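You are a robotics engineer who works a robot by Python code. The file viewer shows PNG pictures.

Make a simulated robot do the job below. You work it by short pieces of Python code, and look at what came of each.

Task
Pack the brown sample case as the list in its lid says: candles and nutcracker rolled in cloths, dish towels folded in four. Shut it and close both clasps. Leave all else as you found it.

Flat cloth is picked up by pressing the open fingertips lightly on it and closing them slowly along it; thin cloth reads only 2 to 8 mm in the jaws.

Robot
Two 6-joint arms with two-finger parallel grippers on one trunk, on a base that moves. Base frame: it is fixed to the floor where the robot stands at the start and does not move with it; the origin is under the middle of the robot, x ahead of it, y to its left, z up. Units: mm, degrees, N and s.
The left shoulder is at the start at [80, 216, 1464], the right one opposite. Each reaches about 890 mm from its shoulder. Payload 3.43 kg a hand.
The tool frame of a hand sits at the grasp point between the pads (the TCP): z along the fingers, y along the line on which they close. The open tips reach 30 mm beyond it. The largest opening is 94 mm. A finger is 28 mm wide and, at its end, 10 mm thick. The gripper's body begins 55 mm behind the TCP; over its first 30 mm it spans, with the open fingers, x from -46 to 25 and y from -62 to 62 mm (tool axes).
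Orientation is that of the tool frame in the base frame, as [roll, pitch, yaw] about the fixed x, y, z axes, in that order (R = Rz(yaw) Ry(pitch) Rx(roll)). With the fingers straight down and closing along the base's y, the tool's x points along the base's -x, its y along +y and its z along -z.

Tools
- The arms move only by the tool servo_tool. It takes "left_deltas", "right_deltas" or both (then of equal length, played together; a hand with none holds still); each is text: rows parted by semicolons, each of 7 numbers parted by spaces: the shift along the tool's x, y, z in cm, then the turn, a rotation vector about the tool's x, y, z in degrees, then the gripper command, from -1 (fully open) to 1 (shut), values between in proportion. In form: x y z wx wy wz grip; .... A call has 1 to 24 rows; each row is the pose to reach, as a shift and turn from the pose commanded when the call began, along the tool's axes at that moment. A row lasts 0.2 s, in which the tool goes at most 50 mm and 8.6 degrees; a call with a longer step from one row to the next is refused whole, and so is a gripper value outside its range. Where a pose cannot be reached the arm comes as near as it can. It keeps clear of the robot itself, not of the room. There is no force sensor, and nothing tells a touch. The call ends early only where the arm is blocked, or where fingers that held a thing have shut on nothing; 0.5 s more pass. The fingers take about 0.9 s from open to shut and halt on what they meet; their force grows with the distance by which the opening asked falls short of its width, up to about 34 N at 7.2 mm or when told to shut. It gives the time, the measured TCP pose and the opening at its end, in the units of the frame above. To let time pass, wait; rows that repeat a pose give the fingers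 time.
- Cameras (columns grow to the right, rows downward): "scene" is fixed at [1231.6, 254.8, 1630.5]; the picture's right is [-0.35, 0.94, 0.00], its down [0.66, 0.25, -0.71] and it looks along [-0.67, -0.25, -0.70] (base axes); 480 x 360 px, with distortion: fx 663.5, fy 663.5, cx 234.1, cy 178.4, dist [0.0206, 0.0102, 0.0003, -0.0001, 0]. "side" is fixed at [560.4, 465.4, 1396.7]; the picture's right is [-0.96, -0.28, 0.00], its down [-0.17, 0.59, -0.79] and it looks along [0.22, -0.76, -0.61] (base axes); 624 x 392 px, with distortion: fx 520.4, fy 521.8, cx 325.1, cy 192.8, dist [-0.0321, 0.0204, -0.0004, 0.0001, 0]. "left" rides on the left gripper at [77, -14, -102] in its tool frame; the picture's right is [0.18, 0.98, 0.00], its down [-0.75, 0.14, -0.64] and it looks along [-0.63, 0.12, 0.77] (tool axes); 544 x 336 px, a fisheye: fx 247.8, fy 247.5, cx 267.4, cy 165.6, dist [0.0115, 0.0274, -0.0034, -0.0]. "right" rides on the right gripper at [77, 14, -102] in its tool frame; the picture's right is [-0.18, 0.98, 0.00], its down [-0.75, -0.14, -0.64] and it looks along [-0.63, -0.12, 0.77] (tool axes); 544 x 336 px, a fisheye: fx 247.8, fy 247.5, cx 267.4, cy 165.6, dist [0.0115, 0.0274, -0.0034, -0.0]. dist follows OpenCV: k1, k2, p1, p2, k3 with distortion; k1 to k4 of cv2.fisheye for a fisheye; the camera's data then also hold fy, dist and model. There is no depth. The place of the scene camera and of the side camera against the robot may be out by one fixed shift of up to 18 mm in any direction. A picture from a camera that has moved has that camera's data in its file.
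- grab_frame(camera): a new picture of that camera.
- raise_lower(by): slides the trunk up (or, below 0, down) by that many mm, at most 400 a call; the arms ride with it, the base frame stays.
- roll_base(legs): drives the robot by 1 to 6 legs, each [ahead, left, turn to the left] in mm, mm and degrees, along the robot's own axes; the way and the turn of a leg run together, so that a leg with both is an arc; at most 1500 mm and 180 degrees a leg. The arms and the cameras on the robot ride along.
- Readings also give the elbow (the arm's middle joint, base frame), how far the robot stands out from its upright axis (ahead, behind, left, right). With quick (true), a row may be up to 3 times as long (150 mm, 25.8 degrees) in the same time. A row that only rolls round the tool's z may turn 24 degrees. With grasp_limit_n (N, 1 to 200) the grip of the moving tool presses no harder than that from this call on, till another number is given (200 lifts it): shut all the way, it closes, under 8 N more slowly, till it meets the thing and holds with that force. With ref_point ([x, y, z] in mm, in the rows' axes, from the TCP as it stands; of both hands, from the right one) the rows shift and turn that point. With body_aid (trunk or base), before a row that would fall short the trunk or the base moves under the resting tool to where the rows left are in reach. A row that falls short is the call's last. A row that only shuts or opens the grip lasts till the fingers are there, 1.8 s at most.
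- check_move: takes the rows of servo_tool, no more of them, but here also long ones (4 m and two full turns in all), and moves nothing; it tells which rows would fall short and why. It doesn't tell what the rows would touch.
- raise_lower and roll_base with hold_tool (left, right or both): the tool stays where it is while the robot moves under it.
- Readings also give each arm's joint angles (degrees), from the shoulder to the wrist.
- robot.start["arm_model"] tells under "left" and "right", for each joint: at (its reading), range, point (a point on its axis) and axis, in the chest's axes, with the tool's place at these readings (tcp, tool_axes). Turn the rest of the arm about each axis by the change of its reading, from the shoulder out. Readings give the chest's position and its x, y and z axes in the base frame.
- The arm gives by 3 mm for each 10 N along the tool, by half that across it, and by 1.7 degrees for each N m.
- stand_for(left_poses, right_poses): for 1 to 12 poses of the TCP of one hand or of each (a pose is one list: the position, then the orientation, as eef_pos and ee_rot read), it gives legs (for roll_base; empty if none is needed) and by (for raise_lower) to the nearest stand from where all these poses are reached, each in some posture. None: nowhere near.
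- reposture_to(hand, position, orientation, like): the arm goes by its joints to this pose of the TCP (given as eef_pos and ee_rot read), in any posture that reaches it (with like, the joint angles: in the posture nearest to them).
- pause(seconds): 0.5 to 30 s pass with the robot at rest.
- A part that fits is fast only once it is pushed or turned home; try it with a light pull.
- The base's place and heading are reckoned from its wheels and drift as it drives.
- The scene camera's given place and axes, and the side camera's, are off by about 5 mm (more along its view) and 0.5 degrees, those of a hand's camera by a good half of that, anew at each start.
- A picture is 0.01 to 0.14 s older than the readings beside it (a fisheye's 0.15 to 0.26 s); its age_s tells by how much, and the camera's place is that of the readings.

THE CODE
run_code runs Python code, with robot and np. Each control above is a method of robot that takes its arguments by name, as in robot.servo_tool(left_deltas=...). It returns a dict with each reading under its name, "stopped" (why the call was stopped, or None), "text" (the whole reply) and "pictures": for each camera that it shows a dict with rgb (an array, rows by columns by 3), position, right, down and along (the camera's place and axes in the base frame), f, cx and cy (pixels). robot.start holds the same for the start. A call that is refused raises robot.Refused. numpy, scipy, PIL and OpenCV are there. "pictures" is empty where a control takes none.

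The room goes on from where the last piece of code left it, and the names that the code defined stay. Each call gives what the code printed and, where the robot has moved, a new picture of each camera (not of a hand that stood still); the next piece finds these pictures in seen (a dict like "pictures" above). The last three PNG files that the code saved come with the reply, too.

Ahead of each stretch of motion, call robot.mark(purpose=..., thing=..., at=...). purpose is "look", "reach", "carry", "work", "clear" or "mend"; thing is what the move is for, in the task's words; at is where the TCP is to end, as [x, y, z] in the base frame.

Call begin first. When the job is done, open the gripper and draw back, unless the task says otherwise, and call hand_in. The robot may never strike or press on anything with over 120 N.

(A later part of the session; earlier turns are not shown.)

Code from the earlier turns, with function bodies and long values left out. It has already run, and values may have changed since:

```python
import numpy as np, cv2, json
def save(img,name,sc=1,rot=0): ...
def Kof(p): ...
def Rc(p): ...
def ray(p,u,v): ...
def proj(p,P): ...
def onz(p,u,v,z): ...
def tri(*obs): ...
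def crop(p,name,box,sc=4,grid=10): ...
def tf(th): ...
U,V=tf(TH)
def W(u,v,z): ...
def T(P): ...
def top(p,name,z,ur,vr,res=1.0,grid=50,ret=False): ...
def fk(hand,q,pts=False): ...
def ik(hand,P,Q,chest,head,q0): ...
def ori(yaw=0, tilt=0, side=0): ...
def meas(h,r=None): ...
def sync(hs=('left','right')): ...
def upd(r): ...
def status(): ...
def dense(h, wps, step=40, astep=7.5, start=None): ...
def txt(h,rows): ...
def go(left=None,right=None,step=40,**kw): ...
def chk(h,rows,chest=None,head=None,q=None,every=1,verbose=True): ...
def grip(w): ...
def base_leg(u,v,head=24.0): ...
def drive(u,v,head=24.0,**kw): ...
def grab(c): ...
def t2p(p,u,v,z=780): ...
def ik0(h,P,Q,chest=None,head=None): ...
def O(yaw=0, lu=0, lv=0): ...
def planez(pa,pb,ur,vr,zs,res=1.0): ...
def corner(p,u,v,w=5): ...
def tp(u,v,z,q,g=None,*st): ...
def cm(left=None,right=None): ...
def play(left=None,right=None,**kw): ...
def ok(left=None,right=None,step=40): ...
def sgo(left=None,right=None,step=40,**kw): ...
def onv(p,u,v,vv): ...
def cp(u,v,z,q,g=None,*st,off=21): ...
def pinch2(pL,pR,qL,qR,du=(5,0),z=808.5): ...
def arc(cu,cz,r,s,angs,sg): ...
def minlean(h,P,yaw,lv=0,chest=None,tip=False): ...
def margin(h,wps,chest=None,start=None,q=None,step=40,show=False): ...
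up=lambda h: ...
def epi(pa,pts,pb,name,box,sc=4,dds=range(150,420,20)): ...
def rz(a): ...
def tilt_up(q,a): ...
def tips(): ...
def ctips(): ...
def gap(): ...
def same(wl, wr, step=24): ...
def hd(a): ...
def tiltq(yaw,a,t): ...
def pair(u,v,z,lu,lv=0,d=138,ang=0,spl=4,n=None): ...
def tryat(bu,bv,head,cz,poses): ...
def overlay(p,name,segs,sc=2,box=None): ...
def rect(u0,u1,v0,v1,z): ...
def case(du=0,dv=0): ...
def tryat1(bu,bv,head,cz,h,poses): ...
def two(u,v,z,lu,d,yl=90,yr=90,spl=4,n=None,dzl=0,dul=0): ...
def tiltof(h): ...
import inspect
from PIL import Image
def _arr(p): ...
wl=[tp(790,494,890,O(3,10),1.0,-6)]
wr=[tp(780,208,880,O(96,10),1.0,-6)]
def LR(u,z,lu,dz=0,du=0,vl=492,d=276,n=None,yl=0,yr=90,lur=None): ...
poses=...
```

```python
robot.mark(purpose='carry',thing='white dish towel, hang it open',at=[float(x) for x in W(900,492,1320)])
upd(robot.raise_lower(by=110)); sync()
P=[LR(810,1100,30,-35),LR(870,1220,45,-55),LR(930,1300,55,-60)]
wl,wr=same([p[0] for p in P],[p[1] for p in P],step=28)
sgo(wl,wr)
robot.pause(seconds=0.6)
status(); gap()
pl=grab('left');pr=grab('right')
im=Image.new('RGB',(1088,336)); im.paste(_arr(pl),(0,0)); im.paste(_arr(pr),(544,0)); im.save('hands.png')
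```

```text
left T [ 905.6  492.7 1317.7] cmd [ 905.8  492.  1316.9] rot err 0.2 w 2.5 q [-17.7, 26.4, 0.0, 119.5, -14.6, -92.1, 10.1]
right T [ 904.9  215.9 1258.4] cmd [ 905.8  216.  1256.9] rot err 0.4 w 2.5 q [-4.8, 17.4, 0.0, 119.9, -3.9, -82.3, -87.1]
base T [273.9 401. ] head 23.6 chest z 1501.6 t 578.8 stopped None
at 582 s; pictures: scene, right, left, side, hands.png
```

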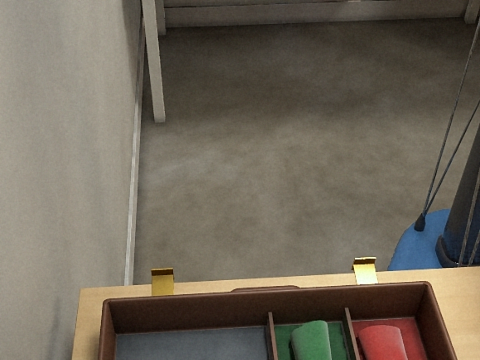

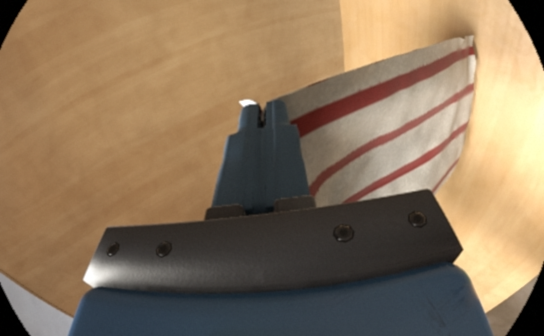

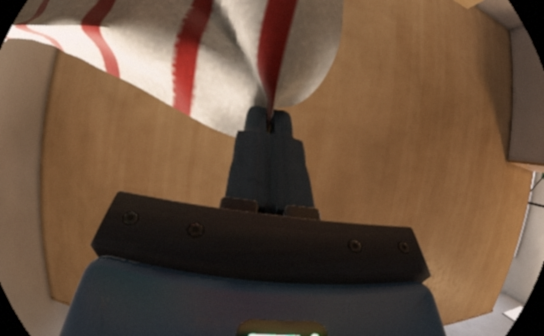

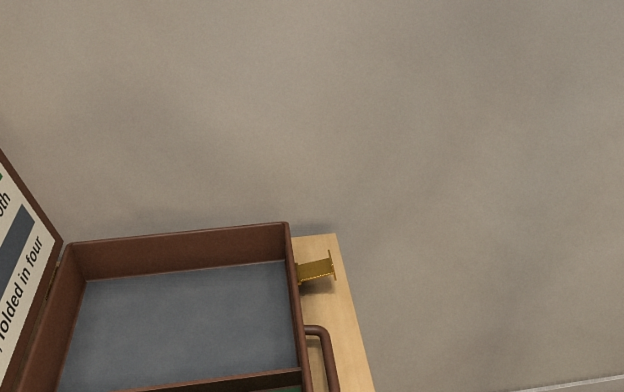

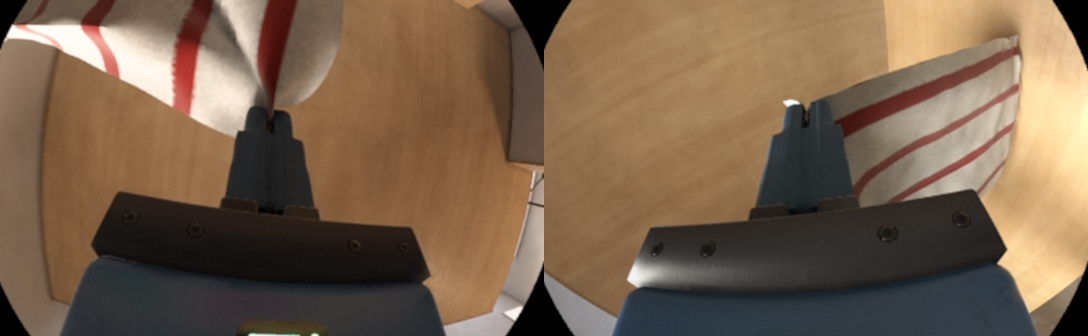

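```python
pr=grab('right')
crop(pr,'cr.png',(380,10,520,220),sc=4)
def vplane(p,name,u0,vr,zr,res=1.0,grid=50):
    from PIL import ImageDraw
    import cv2
    vs=np.arange(vr[1],vr[0],-res); zs=np.arange(zr[1],zr[0],-res)
    VV,ZZ=np.meshgrid(vs,zs)
    P=W(0,0,0)[None,None,:]+u0*U[None,None,:]+VV[...,None]*V[None,None,:]+ZZ[...,None]*np.array([0,0,1.])[None,None,:]
    xy=np.array(proj(p,P.reshape(-1,3))).reshape(P.shape[0],P.shape[1],2).astype(np.float32)
    im=Image.fromarray(cv2.remap(p['rgb'].astype(np.uint8),xy[...,0],xy[...,1],cv2.INTER_CUBIC))
    d=ImageDraw.Draw(im)
    for v in range(int(np.ceil(vr[0]/grid))*grid,vr[1],grid):
        x=(vr[1]-v)/res; d.line([(x,0),(x,im.size[1])],fill=(0,200,200)); d.text((x+2,2),str(v),fill=(255,255,0))
    for z in range(int(np.ceil(zr[0]/grid))*grid,zr[1],grid):
        y=(zr[1]-z)/res; d.line([(0,y),(im.size[0],y)],fill=(0,200,200)); d.text((2,y+2),str(z),fill=(255,255,0))
    im.save(name)
vplane(pr,'vp.png',930,(100,600),(700,1320),res=0.8)
```

```text
at 583 s; pictures: cr.png, vp.png
```

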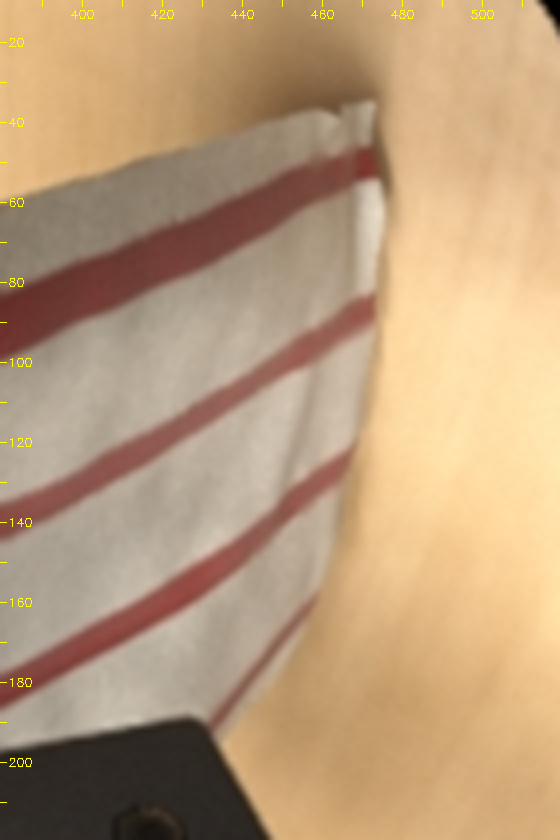

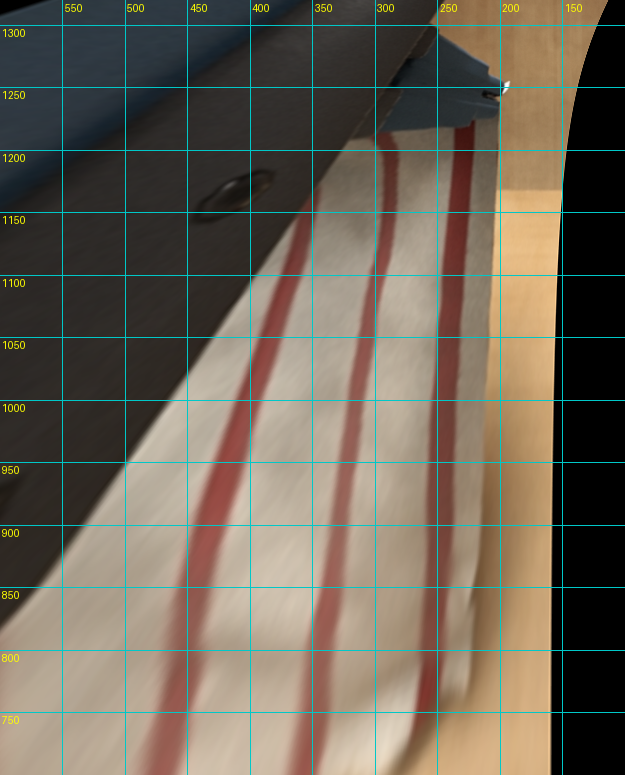

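```python
pr=grab('right')
crop(pr,'cr.png',(380,10,520,220),sc=4)
for z in (784,810,840):
    print(z,[np.round(onz(pr,x,y,z)[:2]).tolist() for x,y in [(473,35),(473,50),(473,87),(468,123),(459,160)]])
print(T(pr['position']))
```

```text
784 [[756.0, 582.0], [741.0, 606.0], [699.0, 666.0], [659.0, 735.0], [613.0, 820.0]]
810 [[752.0, 576.0], [738.0, 599.0], [698.0, 655.0], [660.0, 721.0], [617.0, 802.0]]
840 [[748.0, 569.0], [735.0, 590.0], [698.0, 644.0], [662.0, 705.0], [621.0, 781.0]]
[ 813.77974295  139.46318498 1305.1       ]
at 583 s; pictures: cr.png
```

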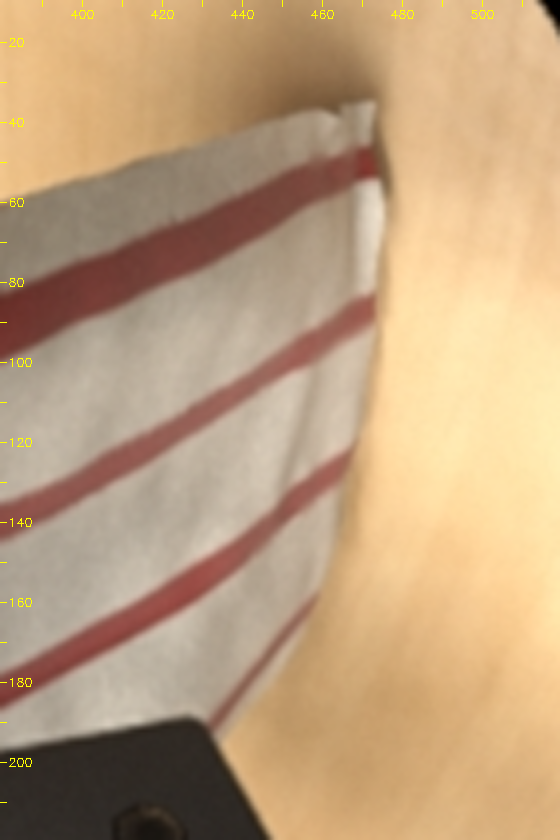

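```python
robot.mark(purpose='work',thing='white dish towel, lay the lower half flat',at=[float(x) for x in W(640,492,1035)])
P=[LR(985,1283,55,-60),LR(925,1255,54,-60),LR(862,1213,50,-59,4),LR(792,1150,46,-58,8),LR(715,1078,40,-58,10),LR(645,1012,35,-58,10)]
wl,wr=same([p[0] for p in P],[p[1] for p in P],step=22)
sgo(wl,wr)
status(); gap()
pl=grab('left');pr=grab('right')
top(pr,'tr.png',784,(560,1060),(120,620),res=0.625)
top(pl,'tl.png',784,(560,1060),(120,620),res=0.625)
```

```text
left T [ 627.5  491.8 1037.3] cmd [ 628.1  492.  1036.2] rot err 0.2 w 2.5 q [-38.7, -24.3, 0.0, 129.8, -21.6, -77.7, 38.5]
right T [638.2 216.1 978.1] cmd [638.1 216.  978.2] rot err 0.4 w 2.5 q [-10.4, -29.8, 0.0, 122.3, -7.1, -57.8, -77.9]
base T [273.9 401. ] head 23.6 chest z 1501.7 t 589.3 stopped None
at 590 s; pictures: scene, right, left, side, tr.png, tl.png
```

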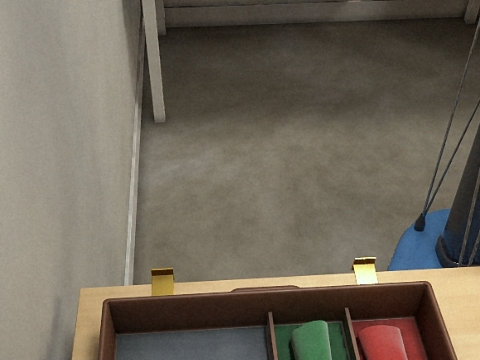

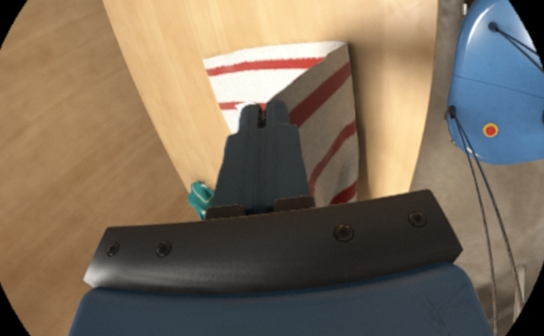

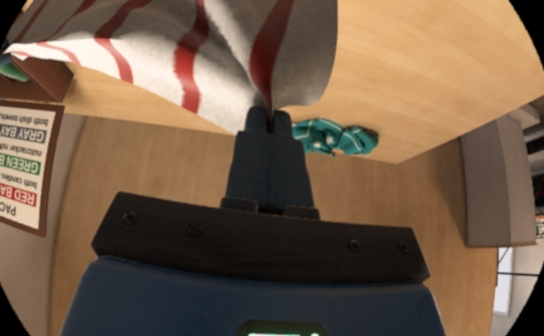

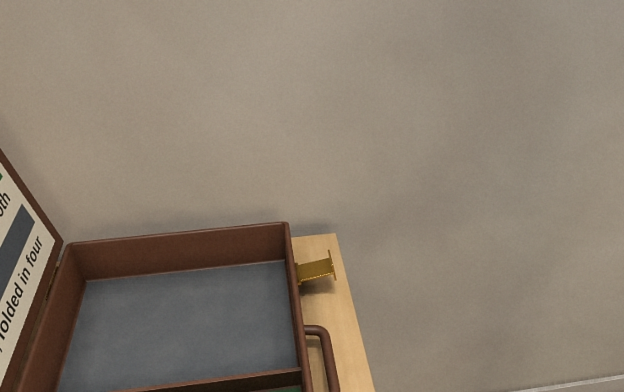

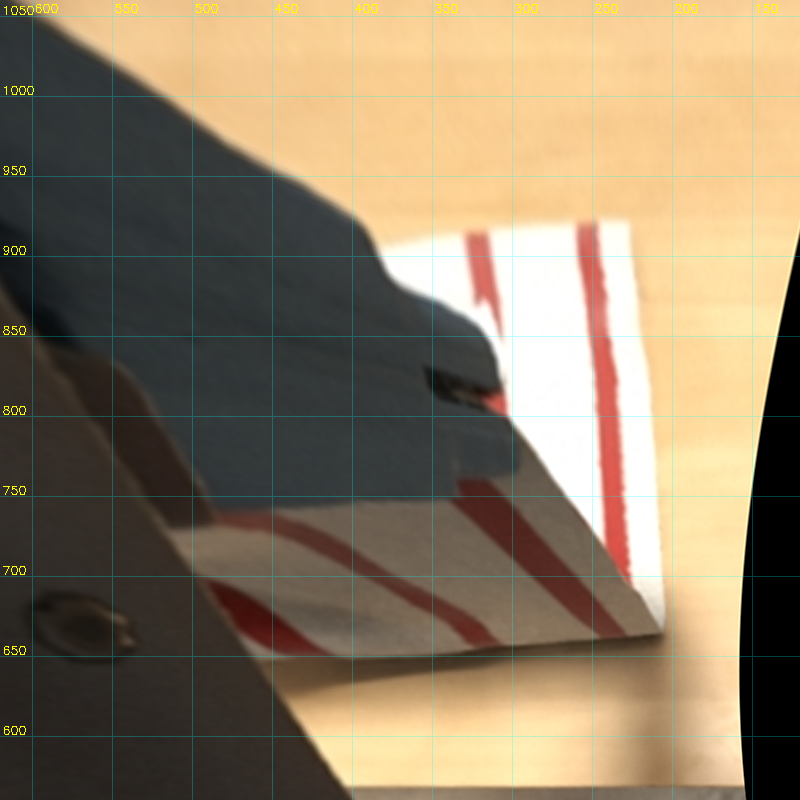

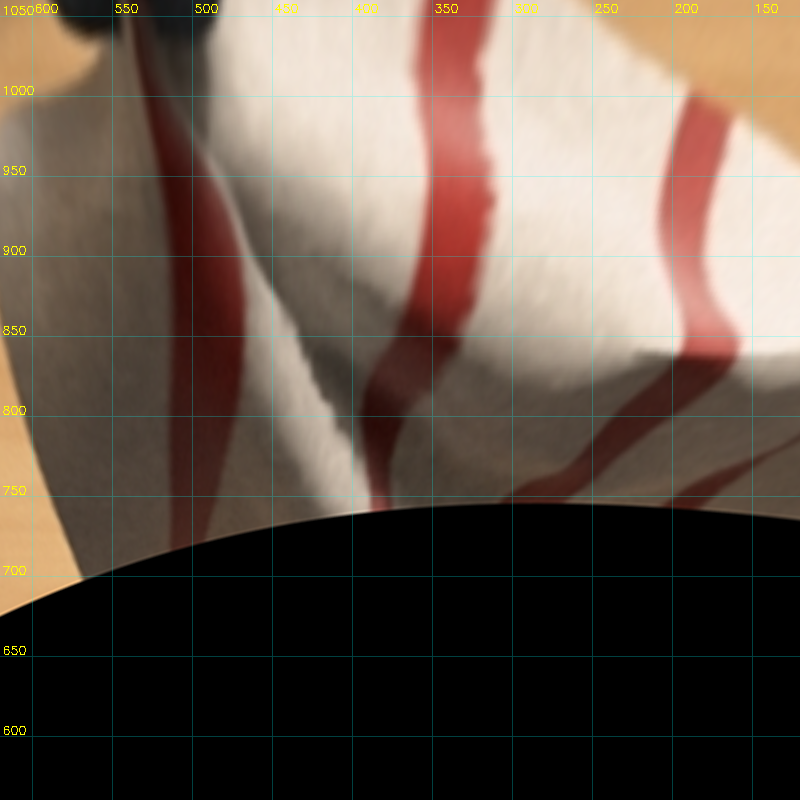

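```python
robot.mark(purpose='work',thing='white dish towel, first fold',at=[float(x) for x in W(850,510,820)])
wl=[tp(700,497,995,O(2,30)),tp(770,503,950,O(4,25)),tp(825,507,880,O(5,18))]
wr=[tp(705,220,937,O(92,28)),tp(760,225,903,O(94,20)),tp(800,229,855,O(95,12))]
wl,wr=same(wl,wr,step=22)
sgo(wl,wr)
status(); gap()
pl=grab('left');pr=grab('right')
top(pr,'tr.png',785,(560,1060),(120,620),res=0.625)
top(pl,'tl.png',785,(560,1060),(120,620),res=0.625)
```

```text
left T [815.1 506.7 909.8] cmd [815.9 507.  908.1] rot err 0.4 w 2.5 q [-15.2, 9.4, 0.0, 79.0, -4.8, -70.9, 21.3]
right T [794.6 228.7 885.2] cmd [793.9 229.  883.9] rot err 0.6 w 2.5 q [-6.4, 8.2, 0.0, 77.1, -1.5, -73.0, -88.3]
base T [273.9 401. ] head 23.6 chest z 1501.7 t 593.3 stopped None
at 594 s; pictures: scene, right, left, side, tr.png, tl.png
```

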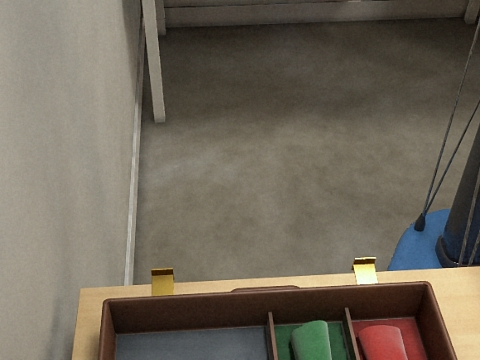

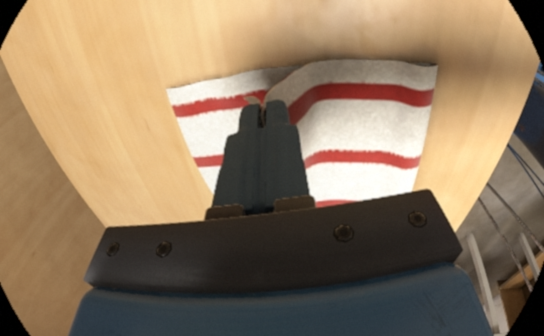

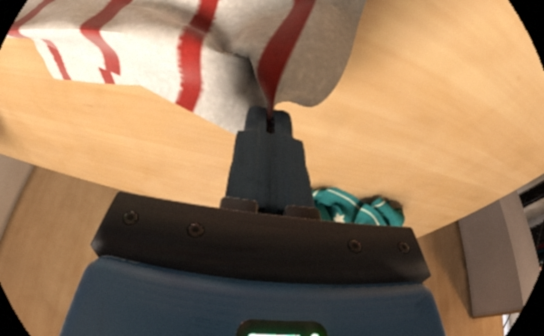

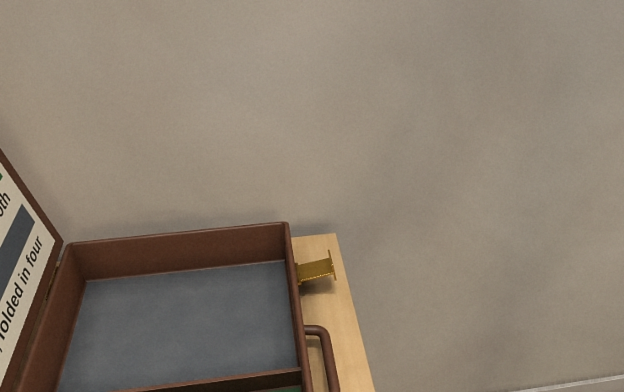

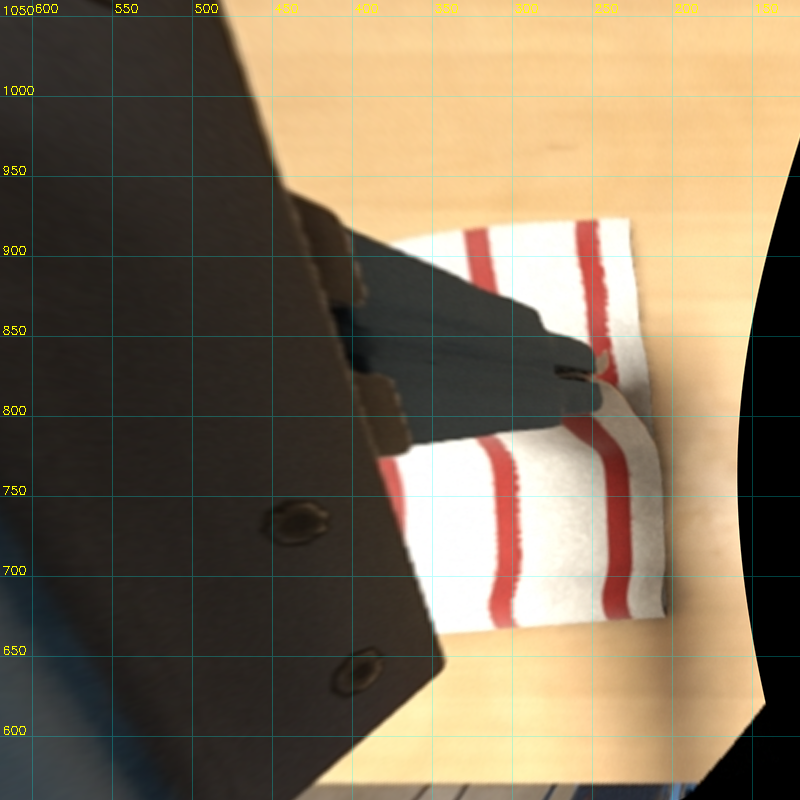

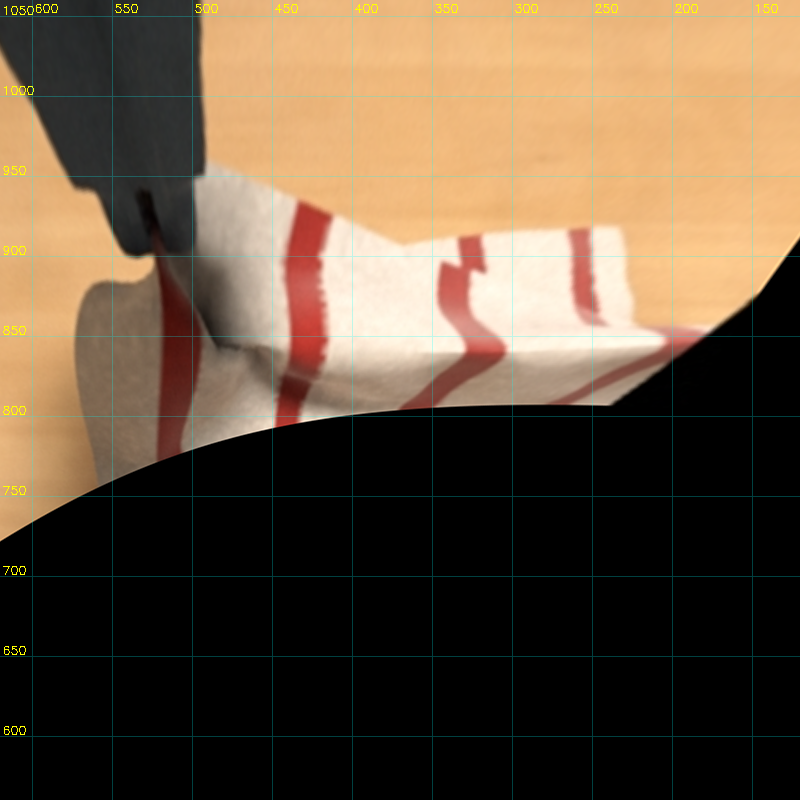

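```python
robot.mark(purpose='look',thing='white dish towel, lower layer left corner',at=[float(x) for x in W(700,500,1020)])
wl=[tp(770,503,950,O(4,25)),tp(700,500,990,O(3,28))]
wr=[tp(750,225,900,O(94,15,14)),tp(700,222,930,O(93,15,28))]
wl,wr=same(wl,wr,step=26)
sgo(wl,wr)
status(); gap()
pl=grab('left');pr=grab('right')
top(pr,'tr.png',785,(560,1060),(120,620),res=0.625)
```

```text
left T [ 686.   500.1 1017.1] cmd [ 686.2  500.  1016. ] rot err 0.4 w 2.5 q [-26.4, -13.9, 0.0, 120.9, -12.4, -81.7, 29.2]
right T [693.8 208.4 955.7] cmd [693.3 208.2 955.2] rot err 0.4 w 2.5 q [13.7, -8.4, 0.0, 103.8, 30.6, -88.2, -110.0]
base T [273.9 401. ] head 23.6 chest z 1501.6 t 595.9 stopped None
at 597 s; pictures: scene, right, left, side, tr.png
```

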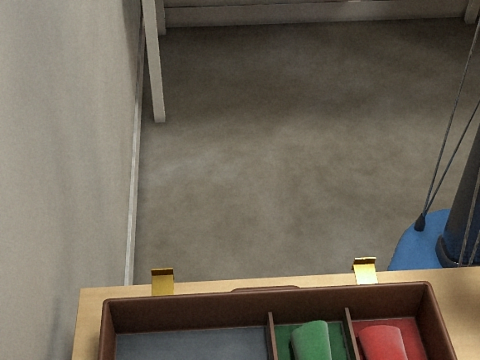

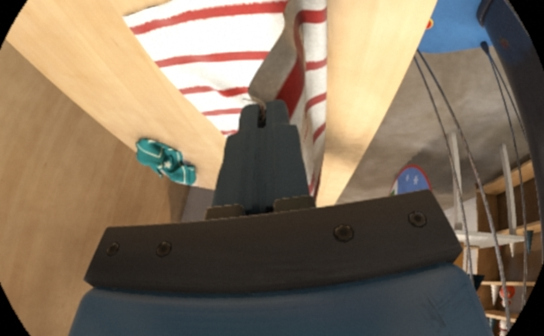

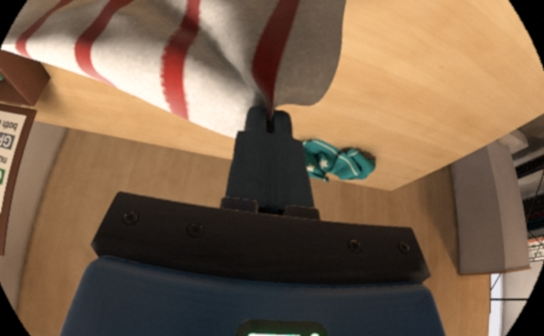

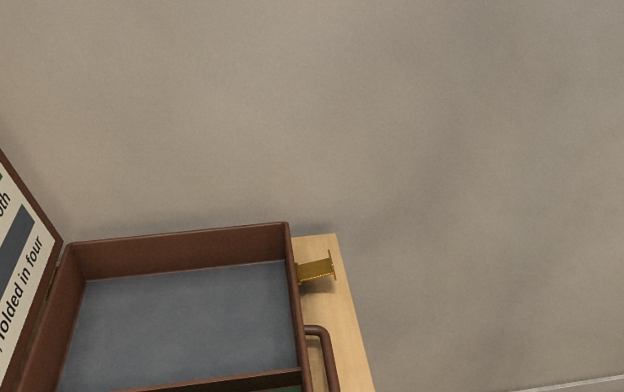

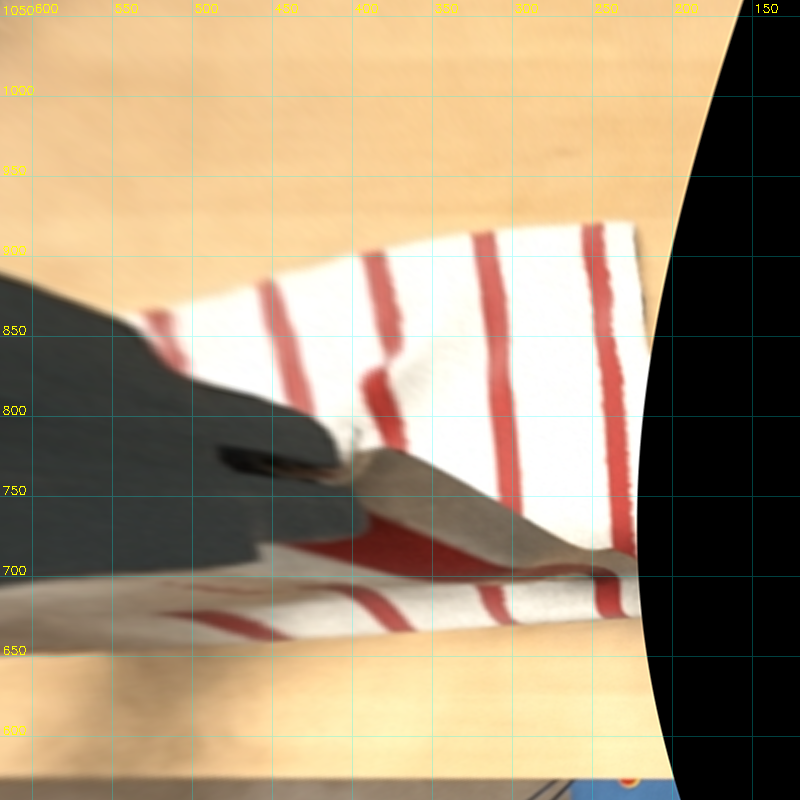

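```python
robot.mark(purpose='work',thing='white dish towel, pull the wrinkle out',at=[float(x) for x in W(575,490,1100)])
wl=[tp(655,495,1045,O(3,30)),tp(592,489,1072,O(3,30))]
wr=[tp(670,218,985,O(93,18,28)),tp(640,214,1018,O(93,20,28))]
wl,wr=same(wl,wr,step=22)
sgo(wl,wr)
status(); gap()
pr=grab('right')
top(pr,'tr.png',785,(560,1060),(120,620),res=0.625)
```

```text
left T [ 577.3  489.  1098.7] cmd [ 577.2  489.  1097.5] rot err 0.2 w 2.5 q [-46.5, -25.1, 0.0, 143.5, -21.4, -96.3, 43.4]
right T [ 630.8  200.9 1042.3] cmd [ 631.1  200.2 1042.5] rot err 0.4 w 2.5 q [20.3, -18.8, 0.0, 127.3, 33.4, -98.4, -110.5]
base T [273.9 401. ] head 23.6 chest z 1501.6 t 599.0 stopped None
at 600 s; pictures: scene, right, left, side, tr.png
```

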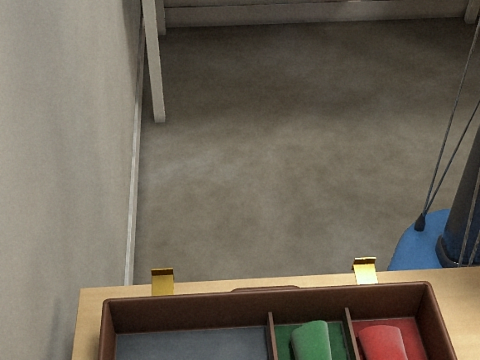

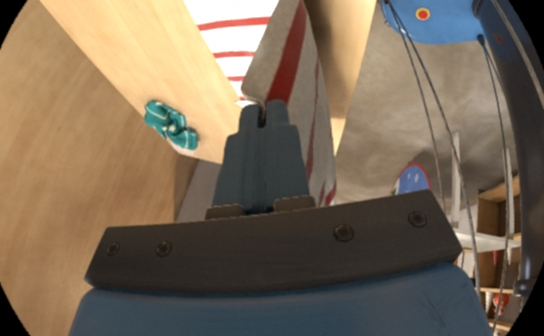

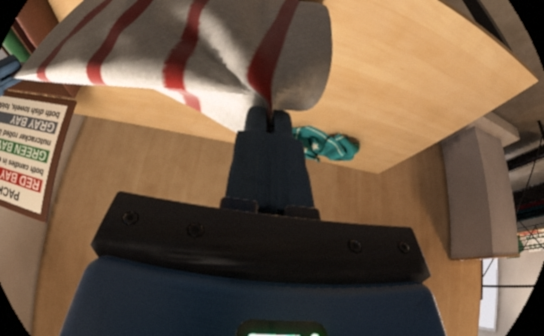

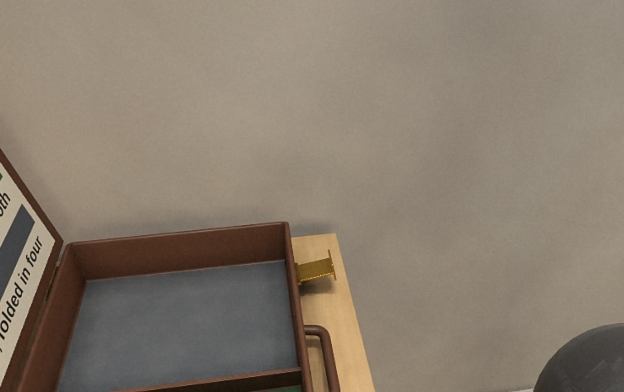

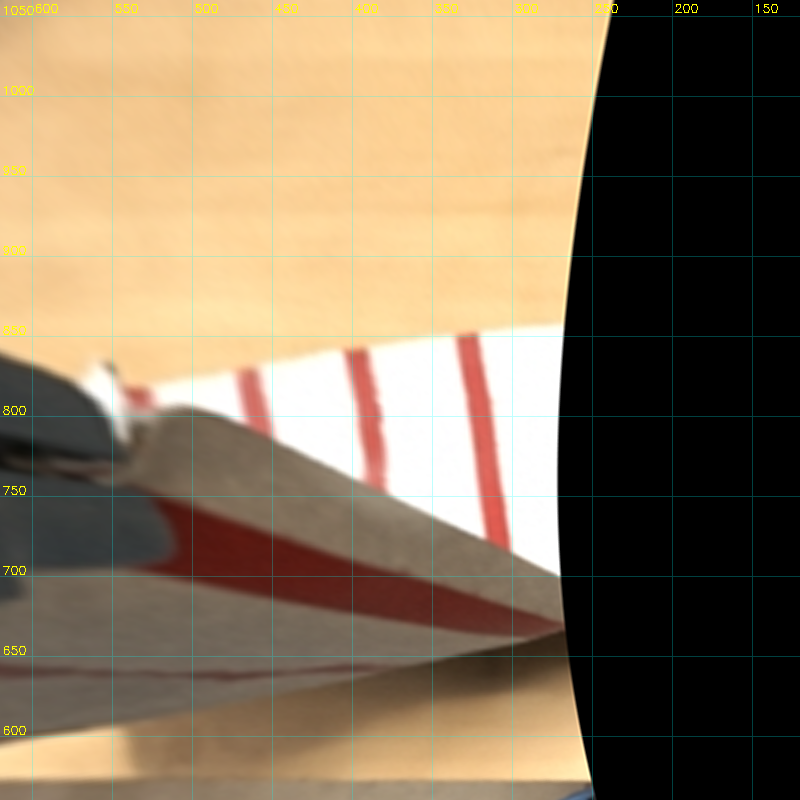

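```python
A0=np.array([865,234.]); a0=8.5; e1=hd(a0)[:2]; e2=hd(90+a0)[:2]
def ST(s,t,h,q,g=None,*st):
    p=A0+s*e1+t*e2; return tp(p[0],p[1],784+h,q,g,*st)
robot.mark(purpose='work',thing='white dish towel, first fold',at=[float(x) for x in W(785,516,822)])
wl=[ST(-268,291,255,O(6,28)),ST(-272,291,218,O(8,24)),ST(-205,290,180,O(8,22)),ST(-135,290,115,O(8,17)),ST(-75,290,55,O(8,12)),ST(-40,290,16,O(8,10))]
wr=[ST(-264,13,195,O(96,18,18)),ST(-268,13,157,O(98,16,10)),ST(-225,13,135,O(98,14,4)),ST(-170,13,88,O(98,10,2)),ST(-125,13,42,O(98,6,2)),ST(-101,13,16,O(98,4,2))]
wl,wr=same(wl,wr,step=22)
sgo(wl,wr)
status(); gap()
pl=grab('left');pr=grab('right')
top(pr,'tr.png',785,(540,940),(120,520),res=0.5)
top(pl,'tl.png',785,(540,940),(220,620),res=0.5)
```

```text
left T [777.2 514.8 830.6] cmd [777.5 514.9 829.1] rot err 0.2 w 2.5 q [-14.6, 10.9, 0.0, 63.6, -2.8, -64.9, 24.1]
right T [762.4 230.5 830. ] cmd [761.1 230.9 829.4] rot err 0.4 w 2.5 q [-5.7, 10.1, 0.0, 65.1, 1.5, -70.7, -93.1]
base T [273.9 401. ] head 23.6 chest z 1501.7 t 604.5 stopped None
at 605 s; pictures: scene, right, left, side, tr.png, tl.png
```

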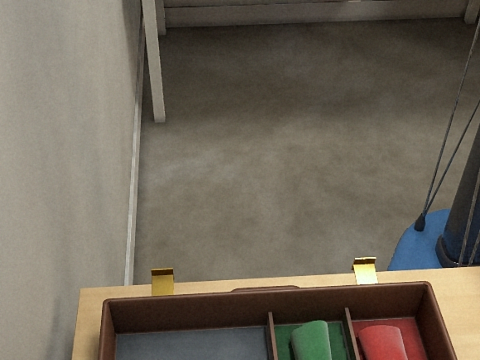

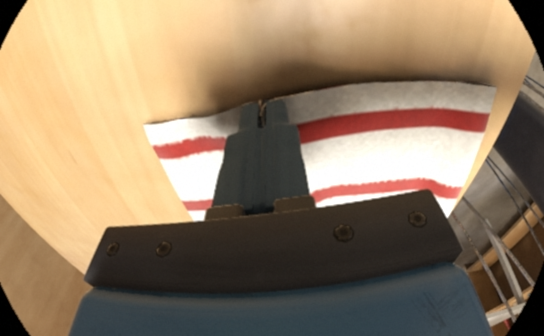

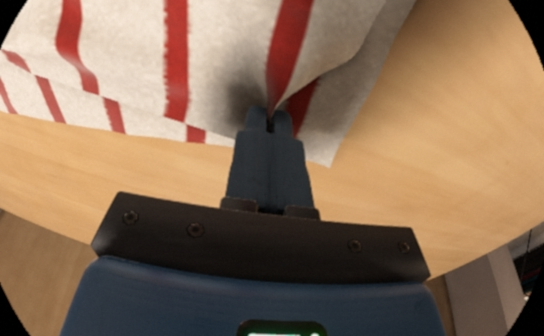

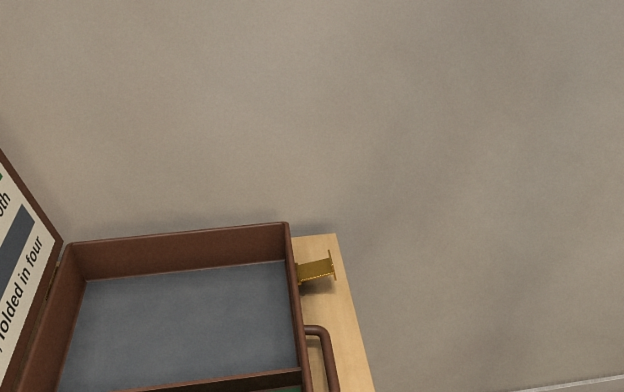

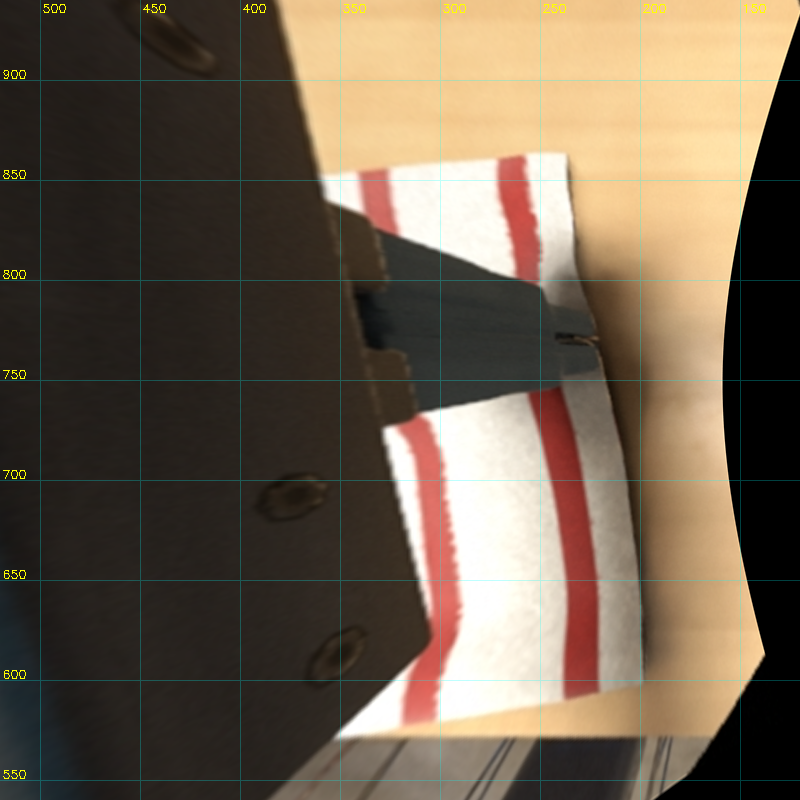

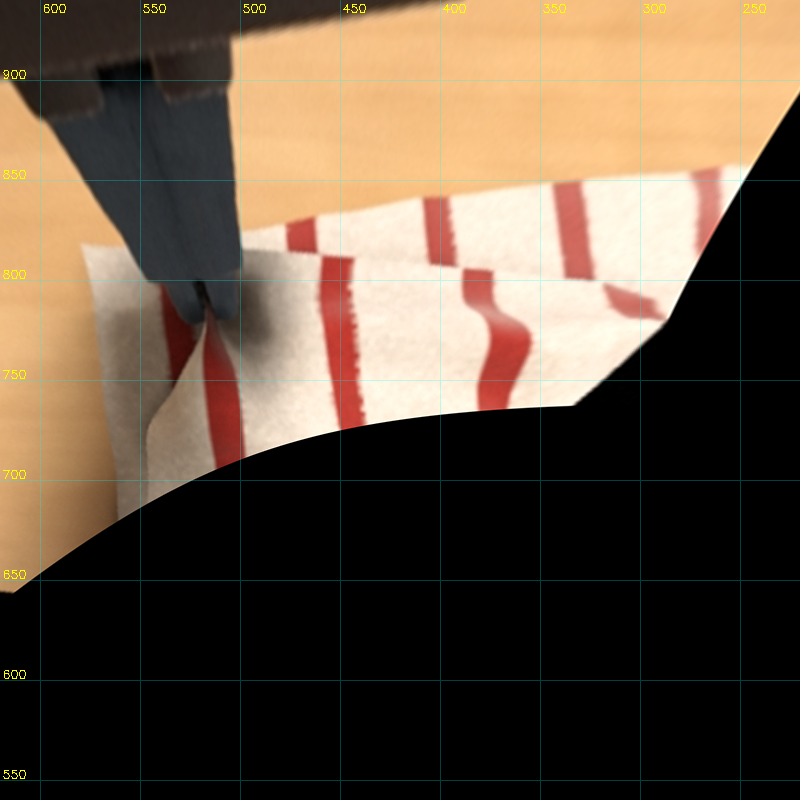

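```python
wl=[ST(-58,295,80,O(8,12)),ST(-55,301,80,O(8,12)),ST(-42,301,40,O(8,10)),ST(-38,301,12,O(8,10))]
wr=[ST(-112,13,70,O(98,6,2)),ST(-92,13,70,O(98,6,2)),ST(-80,13,38,O(98,4,2)),ST(-76,13,12,O(98,4,2))]
wl,wr=same(wl,wr,step=22)
sgo(wl,wr)
status(); gap()
pl=grab('left');pr=grab('right')
top(pr,'tr.png',785,(540,940),(120,520),res=0.5)
top(pl,'tl.png',785,(540,940),(220,620),res=0.5)
```

```text
left T [777.8 525.6 825.9] cmd [777.8 526.1 825.1] rot err 0.4 w 2.5 q [-13.0, 10.5, 0.0, 63.3, -2.5, -63.7, 22.3]
right T [787.6 234.2 826.2] cmd [785.9 234.6 825.4] rot err 0.3 w 2.5 q [-5.7, 15.2, 0.0, 57.4, 1.9, -68.1, -93.2]
base T [273.9 401. ] head 23.6 chest z 1501.7 t 607.2 stopped None
at 607 s; pictures: scene, right, left, side, tr.png, tl.png
```

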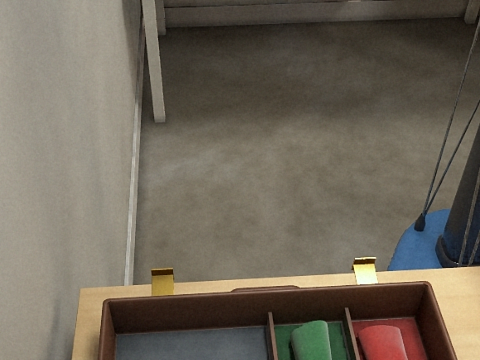

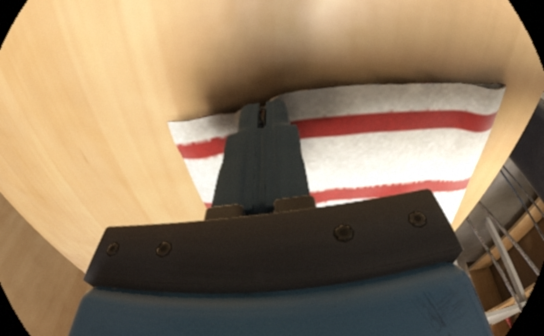

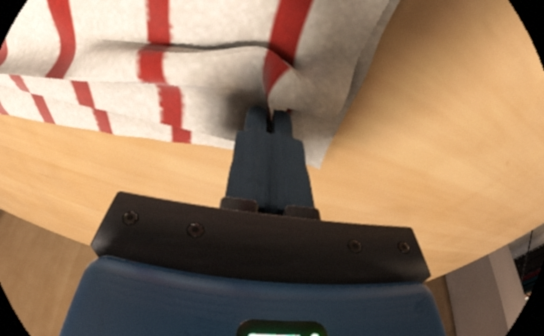

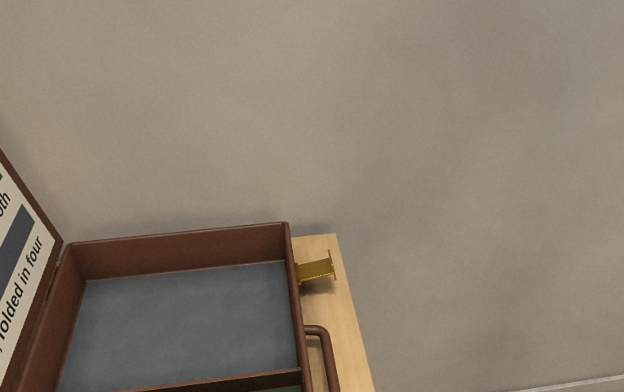

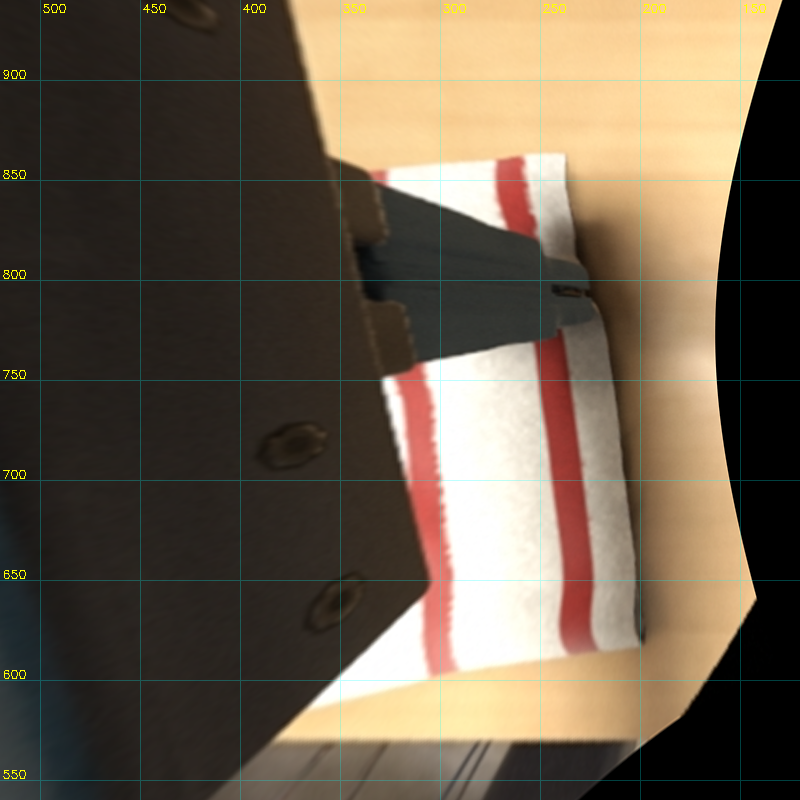

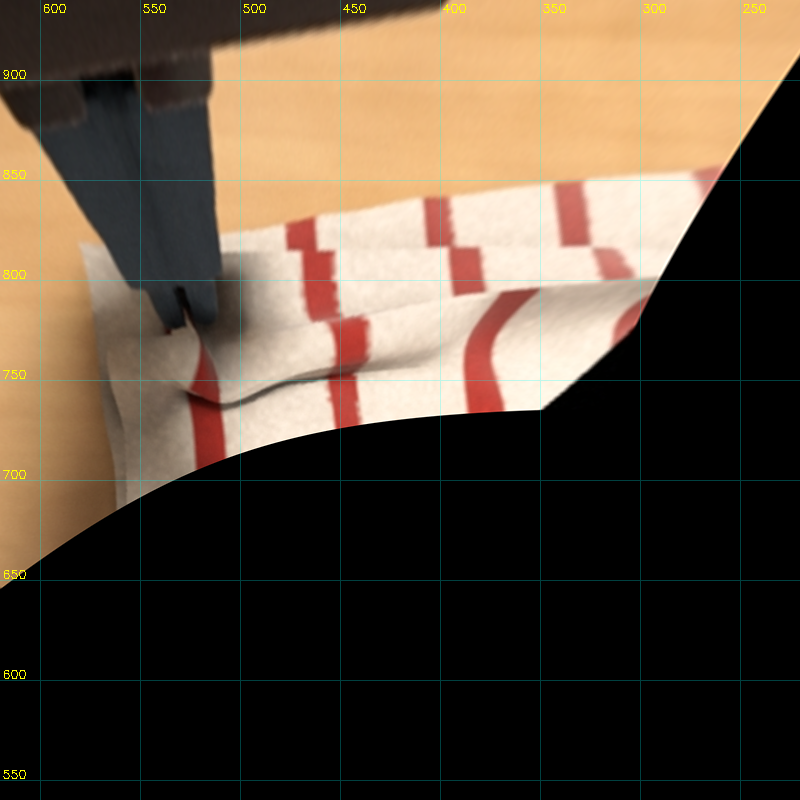

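```python
robot.mark(purpose='reach',thing='white dish towel, both ends of its centre line',at=[float(x) for x in W(830,408,870)])
wl=[ST(-38,301,12,O(8,10),grip(36),-3),ST(-38,298,55,O(8,10),grip(38),-2),tp(828,412,850,O(8,6),grip(38),-12)]
wr=[ST(-76,13,12,O(98,4,2),grip(36),-3),ST(-78,14,55,O(98,4,2),grip(38),-2),tp(600,365,860,O(10,0),grip(38),-12)]
print(ok(wl,wr))
tryat(274,401,23.6,1502,[(tp(830,408,778,O(8)),tp(600,370,778,O(8)))])
tryat(274,401,23.6,1440,[(tp(830,408,778,O(8)),tp(600,370,778,O(8)))])
```

```text
True
[830. 408. 808.] [(26.7, [-24, 40, 12, 0, -51, 32]), (0.0, [-37, -4, 77, 0, -74, 28])]
[830. 408. 808.] [(0.0, [-24, 35, 33, 0, -68, 32]), (0.0, [-37, -7, 92, 0, -85, 28])]
at 607 s; pictures: scene, side
```

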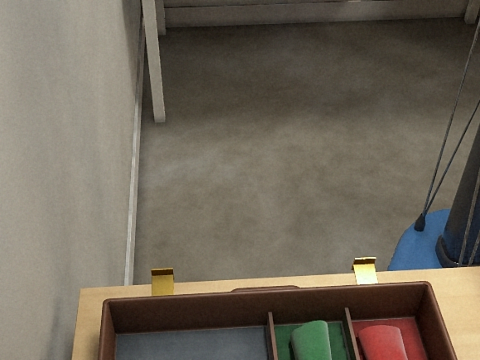

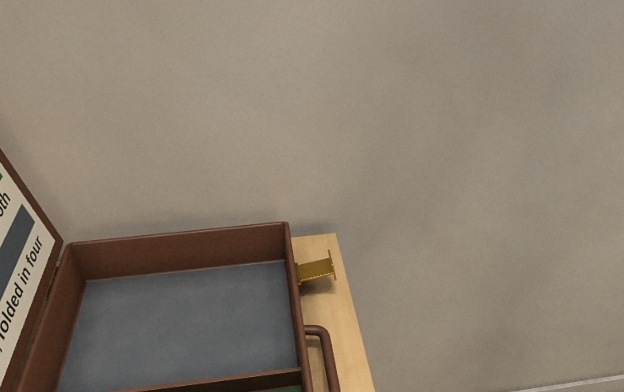

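```python
wl=[ST(-38,301,12,O(8,10),grip(36),-3),ST(-38,298,55,O(8,10),grip(38),-2),tp(828,412,930,O(8,0),grip(38),-12)]
wr=[ST(-76,13,12,O(98,4,2),grip(36),-3),ST(-78,14,55,O(98,4,2),grip(38),-2),tp(605,365,930,O(10,0),grip(38),-12)]
sgo(wl,wr)
status()
pl=grab('left');pr=grab('right')
top(pr,'tr.png',785,(520,920),(180,580),res=0.5)
top(pl,'tl.png',785,(520,920),(180,580),res=0.5)
```

```text
left T [828.2 411.2 960.8] cmd [828.  412.  959.5] rot err 0.2 w 38.5 q [-23.3, 27.4, 0.0, 63.7, -0.1, -91.2, 31.7]
right T [606.  365.1 959.5] cmd [605.  365.  959.5] rot err 0.6 w 36.4 q [-35.6, -7.2, 0.0, 108.7, -0.5, -101.3, 25.4]
base T [273.9 401. ] head 23.6 chest z 1501.6 t 616.4 stopped None
at 616 s; pictures: scene, right, left, side, tr.png, tl.png
```

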